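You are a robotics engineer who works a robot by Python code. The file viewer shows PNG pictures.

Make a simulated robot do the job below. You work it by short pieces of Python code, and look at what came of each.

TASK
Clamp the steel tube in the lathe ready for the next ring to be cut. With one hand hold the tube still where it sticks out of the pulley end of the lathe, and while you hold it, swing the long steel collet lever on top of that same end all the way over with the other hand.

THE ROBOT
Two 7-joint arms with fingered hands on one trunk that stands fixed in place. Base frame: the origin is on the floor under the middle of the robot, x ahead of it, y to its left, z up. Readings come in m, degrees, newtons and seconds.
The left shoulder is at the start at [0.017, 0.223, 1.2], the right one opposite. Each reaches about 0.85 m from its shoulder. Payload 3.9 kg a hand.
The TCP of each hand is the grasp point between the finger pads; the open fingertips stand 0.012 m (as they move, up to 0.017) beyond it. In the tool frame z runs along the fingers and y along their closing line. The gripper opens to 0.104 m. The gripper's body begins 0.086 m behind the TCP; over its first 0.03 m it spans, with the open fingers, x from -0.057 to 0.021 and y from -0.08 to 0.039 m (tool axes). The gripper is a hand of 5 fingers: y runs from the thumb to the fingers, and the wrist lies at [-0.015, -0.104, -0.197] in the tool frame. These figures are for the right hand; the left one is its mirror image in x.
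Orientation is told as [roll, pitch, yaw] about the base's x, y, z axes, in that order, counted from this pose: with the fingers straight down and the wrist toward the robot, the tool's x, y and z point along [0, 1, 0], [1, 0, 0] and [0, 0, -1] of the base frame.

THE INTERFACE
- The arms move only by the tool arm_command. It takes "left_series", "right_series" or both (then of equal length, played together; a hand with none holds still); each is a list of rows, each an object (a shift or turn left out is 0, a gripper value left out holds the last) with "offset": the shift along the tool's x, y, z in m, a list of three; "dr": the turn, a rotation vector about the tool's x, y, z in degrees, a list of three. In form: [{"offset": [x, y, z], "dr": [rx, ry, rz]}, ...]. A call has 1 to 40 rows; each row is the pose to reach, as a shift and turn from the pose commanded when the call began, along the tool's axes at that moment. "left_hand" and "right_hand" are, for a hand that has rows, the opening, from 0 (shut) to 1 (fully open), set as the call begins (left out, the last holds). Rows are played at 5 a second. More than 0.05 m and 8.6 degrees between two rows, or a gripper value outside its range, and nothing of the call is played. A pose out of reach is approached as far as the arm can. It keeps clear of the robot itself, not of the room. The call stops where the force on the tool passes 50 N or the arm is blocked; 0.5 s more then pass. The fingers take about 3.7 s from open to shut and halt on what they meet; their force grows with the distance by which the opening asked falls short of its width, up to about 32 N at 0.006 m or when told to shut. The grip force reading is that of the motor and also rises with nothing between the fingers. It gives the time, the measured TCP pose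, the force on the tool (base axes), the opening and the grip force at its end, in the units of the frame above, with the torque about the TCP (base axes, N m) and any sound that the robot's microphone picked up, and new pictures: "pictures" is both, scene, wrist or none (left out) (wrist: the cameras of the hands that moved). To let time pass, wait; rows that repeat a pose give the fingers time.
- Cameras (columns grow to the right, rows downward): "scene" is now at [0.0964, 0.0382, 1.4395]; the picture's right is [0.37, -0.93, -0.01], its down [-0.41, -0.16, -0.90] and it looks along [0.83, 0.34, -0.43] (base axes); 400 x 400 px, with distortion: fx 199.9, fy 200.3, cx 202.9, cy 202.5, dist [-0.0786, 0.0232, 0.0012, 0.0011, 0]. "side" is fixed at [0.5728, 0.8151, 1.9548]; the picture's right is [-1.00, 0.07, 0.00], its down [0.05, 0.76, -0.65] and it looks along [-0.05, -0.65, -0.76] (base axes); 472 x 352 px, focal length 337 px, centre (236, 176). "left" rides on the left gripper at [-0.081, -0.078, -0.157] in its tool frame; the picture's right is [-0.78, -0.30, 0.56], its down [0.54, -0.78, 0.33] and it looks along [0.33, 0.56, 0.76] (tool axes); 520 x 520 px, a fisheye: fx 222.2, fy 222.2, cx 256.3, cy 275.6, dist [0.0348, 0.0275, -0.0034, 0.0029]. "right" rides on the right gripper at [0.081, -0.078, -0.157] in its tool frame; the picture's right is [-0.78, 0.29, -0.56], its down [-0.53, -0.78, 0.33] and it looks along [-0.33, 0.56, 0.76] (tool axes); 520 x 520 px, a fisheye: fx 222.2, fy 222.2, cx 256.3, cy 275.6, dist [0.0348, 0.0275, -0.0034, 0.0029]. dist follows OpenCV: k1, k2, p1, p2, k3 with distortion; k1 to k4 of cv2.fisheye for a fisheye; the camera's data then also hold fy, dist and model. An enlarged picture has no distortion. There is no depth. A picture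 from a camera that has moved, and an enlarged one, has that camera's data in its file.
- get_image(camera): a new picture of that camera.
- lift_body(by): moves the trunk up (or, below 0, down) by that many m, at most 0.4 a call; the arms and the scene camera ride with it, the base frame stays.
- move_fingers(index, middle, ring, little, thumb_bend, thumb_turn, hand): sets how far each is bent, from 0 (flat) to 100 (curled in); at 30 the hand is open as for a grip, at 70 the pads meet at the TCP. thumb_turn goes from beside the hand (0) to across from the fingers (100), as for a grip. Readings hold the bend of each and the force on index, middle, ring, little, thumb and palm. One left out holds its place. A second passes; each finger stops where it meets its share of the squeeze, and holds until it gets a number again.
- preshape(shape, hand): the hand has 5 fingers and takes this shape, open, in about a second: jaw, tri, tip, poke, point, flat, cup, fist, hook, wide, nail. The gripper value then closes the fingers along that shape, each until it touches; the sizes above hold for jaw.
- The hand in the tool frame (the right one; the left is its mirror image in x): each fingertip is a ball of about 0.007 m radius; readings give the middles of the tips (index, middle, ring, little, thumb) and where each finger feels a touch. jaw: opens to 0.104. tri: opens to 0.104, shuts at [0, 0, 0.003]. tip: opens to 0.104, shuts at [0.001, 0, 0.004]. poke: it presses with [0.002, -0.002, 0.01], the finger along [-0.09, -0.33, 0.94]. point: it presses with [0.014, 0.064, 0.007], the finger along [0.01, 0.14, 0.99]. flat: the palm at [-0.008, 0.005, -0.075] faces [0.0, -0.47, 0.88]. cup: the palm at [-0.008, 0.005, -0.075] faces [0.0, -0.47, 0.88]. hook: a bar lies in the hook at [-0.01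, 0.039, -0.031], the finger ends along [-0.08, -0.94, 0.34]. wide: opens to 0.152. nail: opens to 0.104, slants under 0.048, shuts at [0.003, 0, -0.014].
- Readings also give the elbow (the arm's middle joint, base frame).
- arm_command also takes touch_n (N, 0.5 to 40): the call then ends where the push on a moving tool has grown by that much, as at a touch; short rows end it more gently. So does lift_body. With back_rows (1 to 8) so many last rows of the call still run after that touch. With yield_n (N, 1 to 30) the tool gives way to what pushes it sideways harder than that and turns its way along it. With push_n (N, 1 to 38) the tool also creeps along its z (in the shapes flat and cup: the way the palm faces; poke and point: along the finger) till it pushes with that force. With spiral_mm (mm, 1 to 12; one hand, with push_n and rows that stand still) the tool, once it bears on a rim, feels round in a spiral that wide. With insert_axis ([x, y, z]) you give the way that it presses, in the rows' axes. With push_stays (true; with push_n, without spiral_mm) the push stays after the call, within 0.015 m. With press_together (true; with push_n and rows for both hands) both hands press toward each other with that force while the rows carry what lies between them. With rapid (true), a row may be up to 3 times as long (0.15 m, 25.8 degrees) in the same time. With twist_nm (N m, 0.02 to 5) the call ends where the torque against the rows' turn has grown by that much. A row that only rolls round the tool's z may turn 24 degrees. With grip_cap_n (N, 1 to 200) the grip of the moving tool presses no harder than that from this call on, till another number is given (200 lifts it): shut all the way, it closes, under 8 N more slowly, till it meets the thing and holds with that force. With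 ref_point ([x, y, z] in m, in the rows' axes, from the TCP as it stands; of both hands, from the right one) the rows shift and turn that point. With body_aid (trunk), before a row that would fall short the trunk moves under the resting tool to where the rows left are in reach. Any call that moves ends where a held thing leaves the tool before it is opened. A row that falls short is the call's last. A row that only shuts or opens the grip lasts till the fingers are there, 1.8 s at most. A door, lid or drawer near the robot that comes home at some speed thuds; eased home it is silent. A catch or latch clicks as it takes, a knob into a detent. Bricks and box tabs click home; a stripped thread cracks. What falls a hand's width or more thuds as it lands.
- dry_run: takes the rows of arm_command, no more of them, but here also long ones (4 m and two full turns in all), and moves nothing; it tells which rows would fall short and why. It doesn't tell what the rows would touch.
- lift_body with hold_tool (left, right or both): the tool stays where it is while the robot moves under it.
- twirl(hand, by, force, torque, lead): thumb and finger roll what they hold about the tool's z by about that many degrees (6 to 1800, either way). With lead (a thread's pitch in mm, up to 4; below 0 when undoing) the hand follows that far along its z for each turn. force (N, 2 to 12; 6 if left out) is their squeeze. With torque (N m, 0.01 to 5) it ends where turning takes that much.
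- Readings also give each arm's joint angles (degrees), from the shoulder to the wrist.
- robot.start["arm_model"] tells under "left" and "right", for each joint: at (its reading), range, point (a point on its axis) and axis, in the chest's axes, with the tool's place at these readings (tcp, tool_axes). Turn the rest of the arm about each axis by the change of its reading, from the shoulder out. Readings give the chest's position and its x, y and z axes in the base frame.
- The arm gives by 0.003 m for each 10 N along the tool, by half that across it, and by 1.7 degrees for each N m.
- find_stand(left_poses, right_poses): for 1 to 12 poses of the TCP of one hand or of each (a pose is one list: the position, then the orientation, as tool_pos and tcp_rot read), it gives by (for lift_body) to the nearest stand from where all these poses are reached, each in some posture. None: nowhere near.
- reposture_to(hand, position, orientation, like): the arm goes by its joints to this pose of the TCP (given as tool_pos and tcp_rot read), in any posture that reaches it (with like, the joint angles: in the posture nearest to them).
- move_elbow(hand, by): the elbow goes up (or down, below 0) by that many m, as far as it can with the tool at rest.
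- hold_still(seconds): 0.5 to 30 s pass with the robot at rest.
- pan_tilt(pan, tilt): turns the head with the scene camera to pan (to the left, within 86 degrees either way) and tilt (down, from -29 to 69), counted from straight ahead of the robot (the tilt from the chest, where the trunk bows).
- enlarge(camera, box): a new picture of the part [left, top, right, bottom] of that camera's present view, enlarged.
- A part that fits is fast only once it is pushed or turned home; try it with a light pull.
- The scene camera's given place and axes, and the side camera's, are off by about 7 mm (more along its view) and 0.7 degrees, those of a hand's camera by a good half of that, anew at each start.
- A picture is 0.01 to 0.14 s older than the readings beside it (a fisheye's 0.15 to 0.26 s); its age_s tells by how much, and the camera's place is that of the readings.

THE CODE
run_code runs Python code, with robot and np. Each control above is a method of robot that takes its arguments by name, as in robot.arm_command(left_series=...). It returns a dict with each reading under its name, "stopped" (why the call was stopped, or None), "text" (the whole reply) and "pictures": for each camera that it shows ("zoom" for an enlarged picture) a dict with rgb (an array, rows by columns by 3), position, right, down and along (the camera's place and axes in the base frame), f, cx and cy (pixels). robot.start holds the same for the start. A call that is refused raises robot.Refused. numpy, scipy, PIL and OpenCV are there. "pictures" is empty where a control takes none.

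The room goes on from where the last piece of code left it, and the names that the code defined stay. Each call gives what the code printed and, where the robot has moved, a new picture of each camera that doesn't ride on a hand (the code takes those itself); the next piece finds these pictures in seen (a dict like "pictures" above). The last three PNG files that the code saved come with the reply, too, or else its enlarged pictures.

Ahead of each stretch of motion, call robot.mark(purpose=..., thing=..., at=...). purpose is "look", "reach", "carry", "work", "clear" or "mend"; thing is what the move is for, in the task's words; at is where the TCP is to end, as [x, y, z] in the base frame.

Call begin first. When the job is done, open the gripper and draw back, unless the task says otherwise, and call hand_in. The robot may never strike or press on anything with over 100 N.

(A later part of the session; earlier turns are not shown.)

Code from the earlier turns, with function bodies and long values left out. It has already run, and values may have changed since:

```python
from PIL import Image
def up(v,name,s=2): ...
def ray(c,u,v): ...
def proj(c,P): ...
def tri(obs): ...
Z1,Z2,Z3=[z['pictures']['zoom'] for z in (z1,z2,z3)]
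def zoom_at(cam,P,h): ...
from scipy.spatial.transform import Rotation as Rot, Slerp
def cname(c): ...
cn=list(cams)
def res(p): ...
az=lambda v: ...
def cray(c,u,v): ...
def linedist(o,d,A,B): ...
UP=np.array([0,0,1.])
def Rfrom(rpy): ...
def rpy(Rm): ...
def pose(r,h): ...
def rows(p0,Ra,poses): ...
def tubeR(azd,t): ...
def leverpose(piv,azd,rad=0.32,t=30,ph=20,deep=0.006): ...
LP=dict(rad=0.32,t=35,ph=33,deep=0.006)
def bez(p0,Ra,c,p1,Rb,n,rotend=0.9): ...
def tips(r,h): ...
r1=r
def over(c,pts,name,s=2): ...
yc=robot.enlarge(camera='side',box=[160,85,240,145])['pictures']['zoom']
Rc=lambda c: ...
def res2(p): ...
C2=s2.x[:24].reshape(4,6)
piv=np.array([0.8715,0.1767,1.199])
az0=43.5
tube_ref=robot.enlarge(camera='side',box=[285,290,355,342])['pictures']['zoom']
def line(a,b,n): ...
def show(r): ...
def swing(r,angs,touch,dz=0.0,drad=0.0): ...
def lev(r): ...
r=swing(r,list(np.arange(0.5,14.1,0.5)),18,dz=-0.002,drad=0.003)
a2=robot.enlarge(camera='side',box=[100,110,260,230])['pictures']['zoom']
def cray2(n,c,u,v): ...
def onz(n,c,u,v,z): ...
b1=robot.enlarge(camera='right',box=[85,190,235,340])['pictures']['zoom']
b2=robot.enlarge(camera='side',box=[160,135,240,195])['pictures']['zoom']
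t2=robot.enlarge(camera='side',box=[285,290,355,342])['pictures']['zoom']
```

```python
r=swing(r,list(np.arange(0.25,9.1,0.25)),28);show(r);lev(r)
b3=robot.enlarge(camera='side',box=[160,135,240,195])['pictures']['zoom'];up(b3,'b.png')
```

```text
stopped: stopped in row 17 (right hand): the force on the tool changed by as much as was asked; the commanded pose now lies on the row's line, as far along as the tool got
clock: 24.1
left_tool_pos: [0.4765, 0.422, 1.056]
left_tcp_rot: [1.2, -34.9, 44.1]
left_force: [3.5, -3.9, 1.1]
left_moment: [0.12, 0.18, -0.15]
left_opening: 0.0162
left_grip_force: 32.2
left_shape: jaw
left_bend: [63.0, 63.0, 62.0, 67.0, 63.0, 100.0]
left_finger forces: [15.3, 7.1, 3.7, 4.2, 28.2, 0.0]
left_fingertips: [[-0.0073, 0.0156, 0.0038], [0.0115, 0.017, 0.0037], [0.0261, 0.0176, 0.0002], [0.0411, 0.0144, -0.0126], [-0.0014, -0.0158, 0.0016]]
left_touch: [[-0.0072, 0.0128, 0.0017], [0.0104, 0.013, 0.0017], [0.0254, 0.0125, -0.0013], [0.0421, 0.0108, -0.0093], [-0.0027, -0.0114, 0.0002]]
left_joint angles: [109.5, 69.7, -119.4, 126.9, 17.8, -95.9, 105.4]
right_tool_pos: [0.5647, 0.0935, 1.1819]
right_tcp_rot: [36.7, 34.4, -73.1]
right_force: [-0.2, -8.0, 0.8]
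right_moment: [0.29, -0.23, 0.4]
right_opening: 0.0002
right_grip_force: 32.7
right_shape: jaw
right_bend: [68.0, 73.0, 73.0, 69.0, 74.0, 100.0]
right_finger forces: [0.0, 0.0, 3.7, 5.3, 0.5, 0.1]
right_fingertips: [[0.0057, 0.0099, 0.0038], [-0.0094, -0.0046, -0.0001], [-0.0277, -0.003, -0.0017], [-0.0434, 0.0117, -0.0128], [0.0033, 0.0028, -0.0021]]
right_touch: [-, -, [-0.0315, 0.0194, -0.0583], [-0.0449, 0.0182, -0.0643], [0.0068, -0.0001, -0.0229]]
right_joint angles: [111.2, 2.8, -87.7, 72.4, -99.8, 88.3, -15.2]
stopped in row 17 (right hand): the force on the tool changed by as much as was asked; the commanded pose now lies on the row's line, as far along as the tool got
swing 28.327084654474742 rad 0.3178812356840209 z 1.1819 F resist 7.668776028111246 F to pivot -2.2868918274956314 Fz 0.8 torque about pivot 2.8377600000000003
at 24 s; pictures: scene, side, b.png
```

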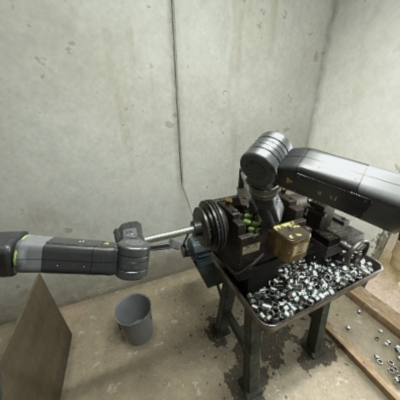

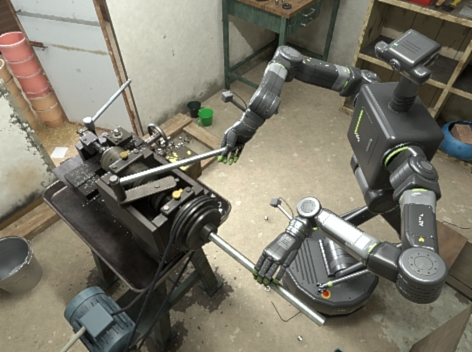

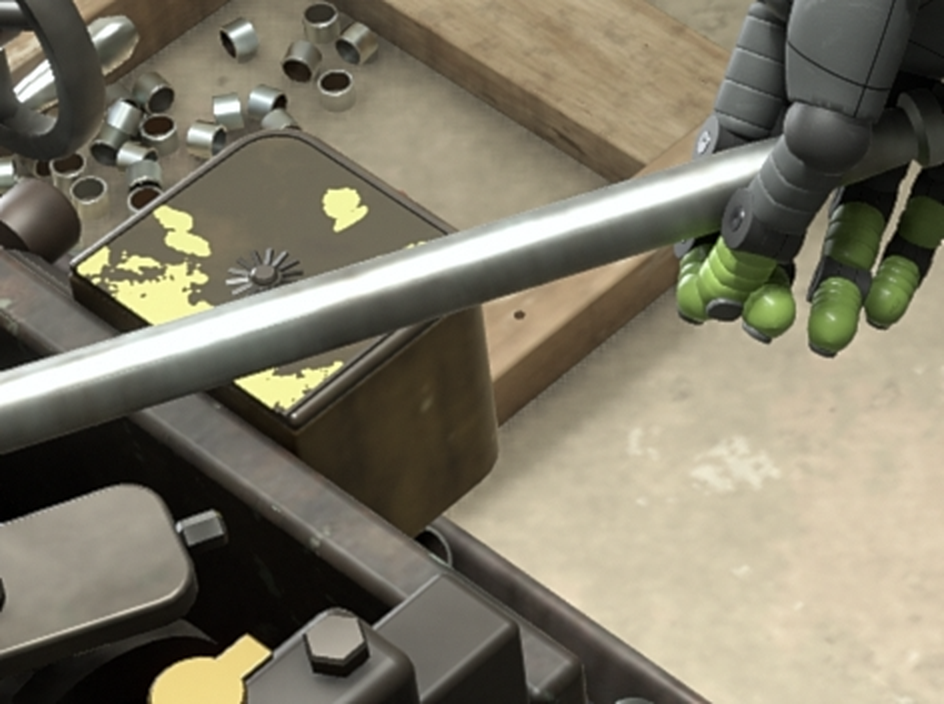

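```python
t3=robot.enlarge(camera='side',box=[285,290,355,342])['pictures']['zoom']
p,Rm=pose(r,'right')
endR=np.array([0.45,-0.10,1.34]);RendR=leverpose(piv,az0-8,**LP)[1]
rp=[(p,Rm)]+bez(p,Rm,p-Rm[:,2]*0.15,endR,RendR,14,1.0)
e1=np.array([np.cos(np.radians(az0-24)),np.sin(np.radians(az0-24)),0])
def dbar(P):
    s=np.clip((piv-P)@e1,0,.392);return np.linalg.norm(P-piv+e1*s)
print([round(min(dbar(q+Q@np.array(t)) for t in r1['right_fingertips']),3) for q,Q in rp])
d=robot.dry_run(right_series=rows(p,Rm,rp));print(d['text'])
if 'fall short' not in d['text']:
    robot.mark(purpose='clear',thing='collet lever',at=[float(x) for x in endR])
    r=robot.arm_command(right_series=rows(p,Rm,rp),right_hand=0.75);show(r)
b4=robot.enlarge(camera='side',box=[160,135,240,195])['pictures']['zoom'];up(b4,'b.png')
t4=robot.enlarge(camera='side',box=[285,290,355,342])['pictures']['zoom']
Image.fromarray(np.hstack([t['rgb'][170:270,210:300] for t in (tube_ref,t2,t3,t4)])).resize((1080,300),Image.LANCZOS).save('t.png')
```

```text
[np.float64(0.043), np.float64(0.04), np.float64(0.035), np.float64(0.033), np.float64(0.034), np.float64(0.043), np.float64(0.062), np.float64(0.086), np.float64(0.112), np.float64(0.137), np.float64(0.161), np.float64(0.18), np.float64(0.196), np.float64(0.206), np.float64(0.209)]
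every row is in reach
right fingertips at the last pose, as now bent (base frame): [[0.459, -0.096, 1.339], [0.439, -0.092, 1.343], [0.424, -0.098, 1.335], [0.415, -0.119, 1.327], [0.452, -0.096, 1.346]]
stopped: None
clock: 30.0
left_tool_pos: [0.4768, 0.4224, 1.0559]
left_tcp_rot: [1.2, -34.9, 44.2]
left_force: [3.4, -4.4, 0.5]
left_moment: [0.11, 0.14, -0.1]
left_opening: 0.0161
left_grip_force: 32.1
left_shape: jaw
left_bend: [64.0, 63.0, 62.0, 67.0, 63.0, 100.0]
left_finger forces: [14.6, 6.3, 3.8, 4.5, 28.5, 0.1]
left_fingertips: [[-0.0073, 0.0156, 0.0038], [0.0101, 0.016, 0.0041], [0.0265, 0.0178, -0.0003], [0.0411, 0.0144, -0.0126], [-0.0012, -0.0157, 0.0021]]
left_touch: [[-0.0071, 0.0123, 0.0027], [0.0102, 0.0125, 0.0026], [0.0269, 0.0128, -0.0013], [0.0419, 0.0109, -0.0103], [-0.0017, -0.0108, 0.0002]]
left_joint angles: [109.5, 69.6, -119.2, 126.7, 18.0, -96.0, 105.3]
right_tool_pos: [0.4491, -0.0908, 1.3437]
right_tcp_rot: [34.4, 32.6, -55.5]
right_force: [-0.2, -0.7, 0.3]
right_moment: [0.01, 0.01, 0.0]
right_opening: 0.0786
right_grip_force: 0.0
right_shape: jaw
right_bend: [40.0, 40.0, 40.0, 40.0, 39.0, 99.0]
right_finger forces: [0.1, 0.0, 0.0, 0.1, 0.1, 0.0]
right_fingertips: [[0.0056, 0.0469, 0.0041], [-0.0127, 0.0457, 0.0046], [-0.0288, 0.0454, -0.0001], [-0.0437, 0.0472, -0.0139], [-0.0003, -0.0464, 0.0035]]
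right_joint angles: [127.1, 34.5, -75.9, 91.2, -78.5, 102.1, -42.7]
at 30 s; pictures: scene, side, b.png, t.png
```

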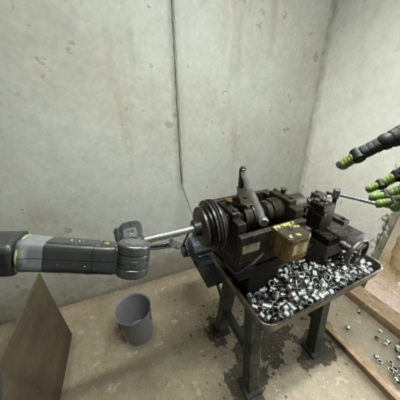

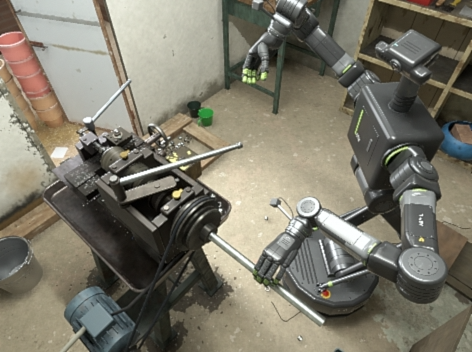

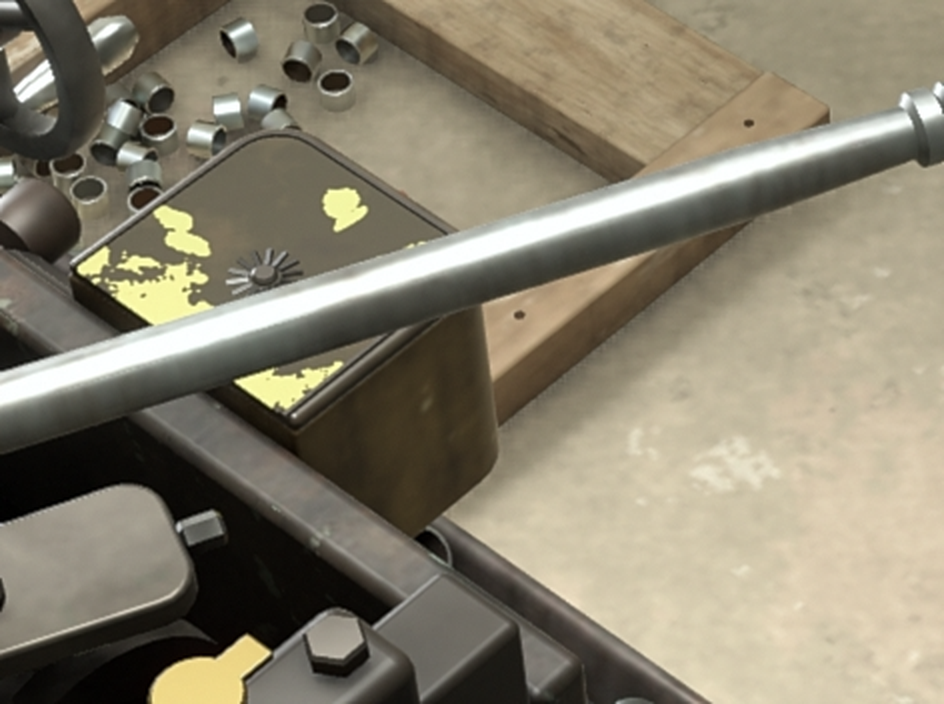

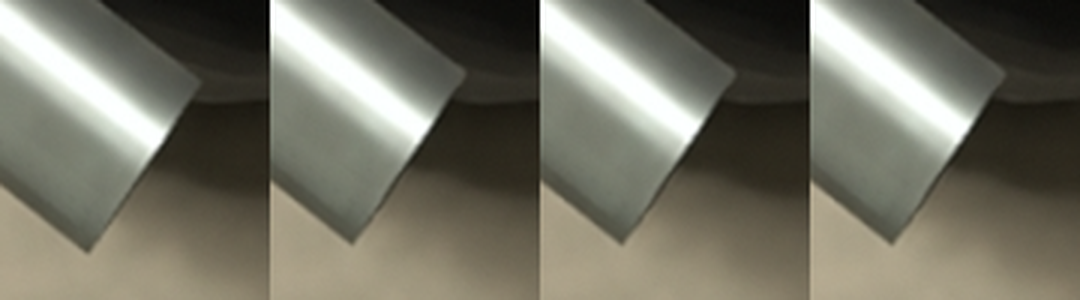

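```python
p,Rm=pose(r,'left')
endL=p-Rm[:,2]*0.10+UP*0.10
lp=[(p,Rm)]+bez(p,Rm,p-Rm[:,2]*0.09,endL,tubeR(135.2,25),11,1.0)
d=robot.dry_run(left_series=rows(p,Rm,lp));print(d['text'])
if 'fall short' not in d['text']:
    robot.mark(purpose='clear',thing='steel tube',at=[float(x) for x in endL])
    r=robot.arm_command(left_series=rows(p,Rm,lp),left_hand=0.75);show(r)
b5=robot.enlarge(camera='side',box=[160,135,240,195])['pictures']['zoom']
t5=robot.enlarge(camera='side',box=[285,290,355,342])['pictures']['zoom']
Image.fromarray(np.vstack([np.hstack([b3['rgb'],b5['rgb']]),np.hstack([tube_ref['rgb'],t5['rgb']])])).save('t.png')
f1=robot.enlarge(camera='scene',box=[180,140,350,310])['pictures']['zoom'];f2=robot.enlarge(camera='side',box=[80,100,240,260])['pictures']['zoom']
Image.fromarray(np.hstack([Z1['rgb'],f1['rgb']])).save('a.png');Image.fromarray(np.hstack([Z2['rgb'],f2['rgb']])).save('b.png')
```

```text
every row is in reach
left fingertips at the last pose, as now bent (base frame): [[0.453, 0.391, 1.241], [0.441, 0.403, 1.241], [0.429, 0.415, 1.245], [0.412, 0.419, 1.255], [0.428, 0.374, 1.229]]
stopped: None
clock: 35.4
left_tool_pos: [0.4356, 0.3849, 1.2385]
left_tcp_rot: [-0.2, -25.1, 45.5]
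left_force: [-0.2, 0.3, -0.3]
left_moment: [0.01, 0.0, -0.01]
left_opening: 0.078
left_grip_force: 0.1
left_shape: jaw
left_bend: [40.0, 40.0, 40.0, 43.0, 40.0, 99.0]
left_finger forces: [0.0, 0.0, 0.1, 0.1, 0.0, 0.0]
left_fingertips: [[-0.0065, 0.0465, 0.0042], [0.0111, 0.0455, 0.0043], [0.0279, 0.0468, 0.0001], [0.0426, 0.0445, -0.0134], [0.0001, -0.0471, 0.0027]]
left_joint angles: [132.0, 65.2, -100.4, 123.4, 54.4, -109.2, 85.7]
right_tool_pos: [0.4487, -0.0899, 1.3433]
right_tcp_rot: [34.5, 32.5, -55.6]
right_force: [0.6, 0.5, 0.7]
right_moment: [0.0, -0.02, -0.02]
right_opening: 0.0786
right_grip_force: 0.1
right_shape: jaw
right_bend: [40.0, 40.0, 40.0, 40.0, 39.0, 99.0]
right_finger forces: [0.0, 0.0, 0.0, 0.0, 0.1, 0.0]
right_fingertips: [[0.0056, 0.0469, 0.0041], [-0.0127, 0.0457, 0.0046], [-0.0288, 0.0454, -0.0001], [-0.0437, 0.0472, -0.0139], [-0.0003, -0.0464, 0.0035]]
right_joint angles: [127.1, 34.4, -75.9, 91.2, -78.5, 102.1, -42.7]
at 35 s; pictures: scene, side, t.png, a.png, b.png
```

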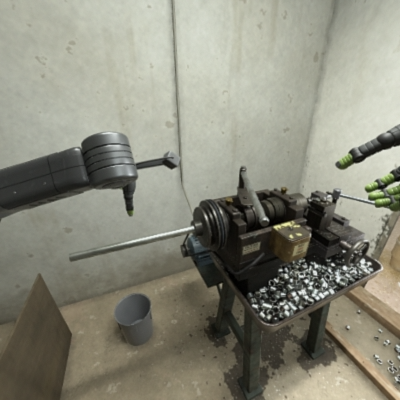

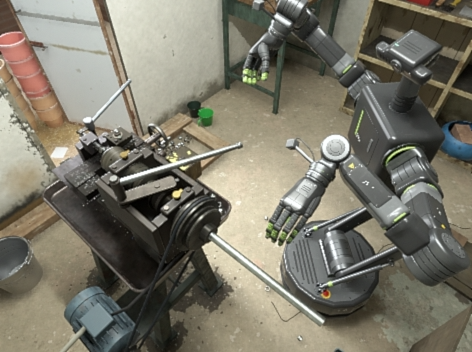

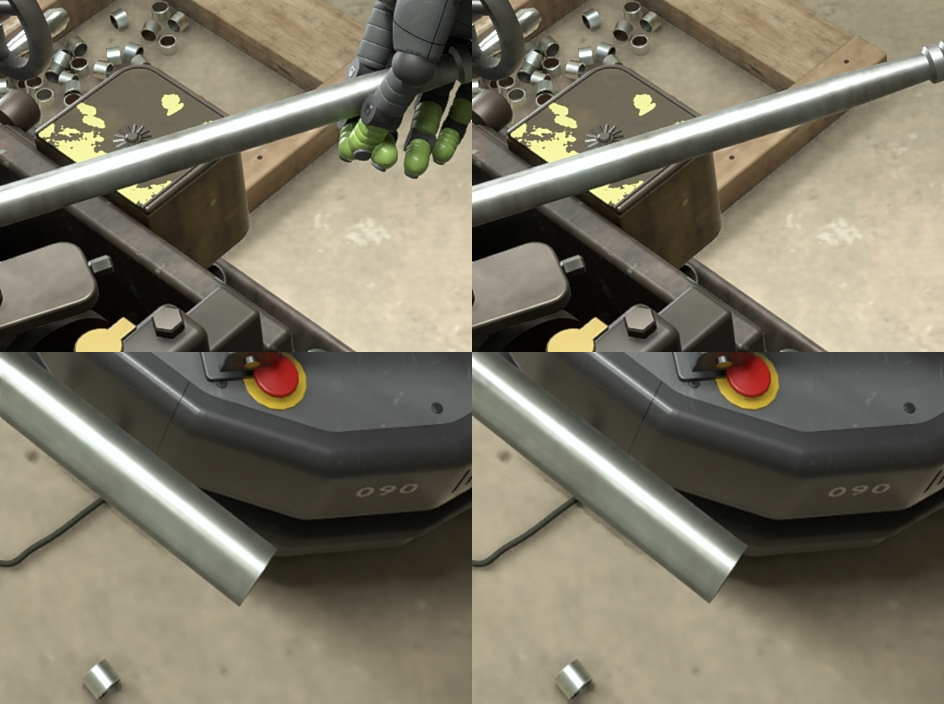

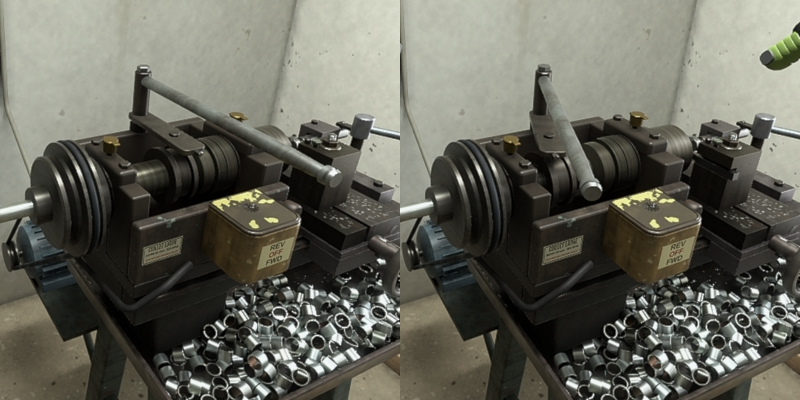

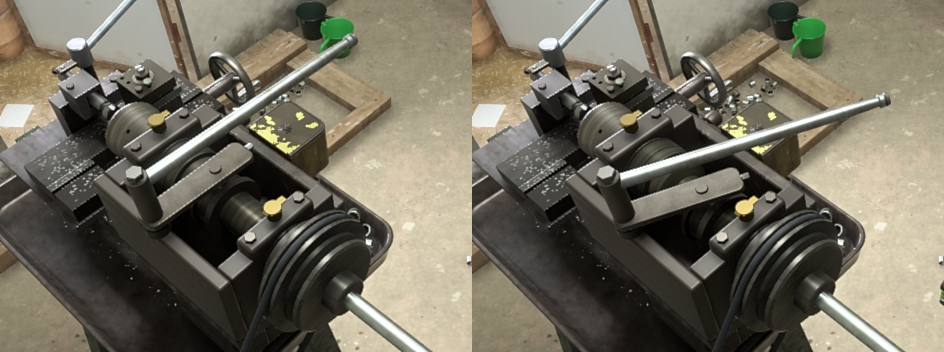

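Request:
hand_in()

```text
Handed in.
```

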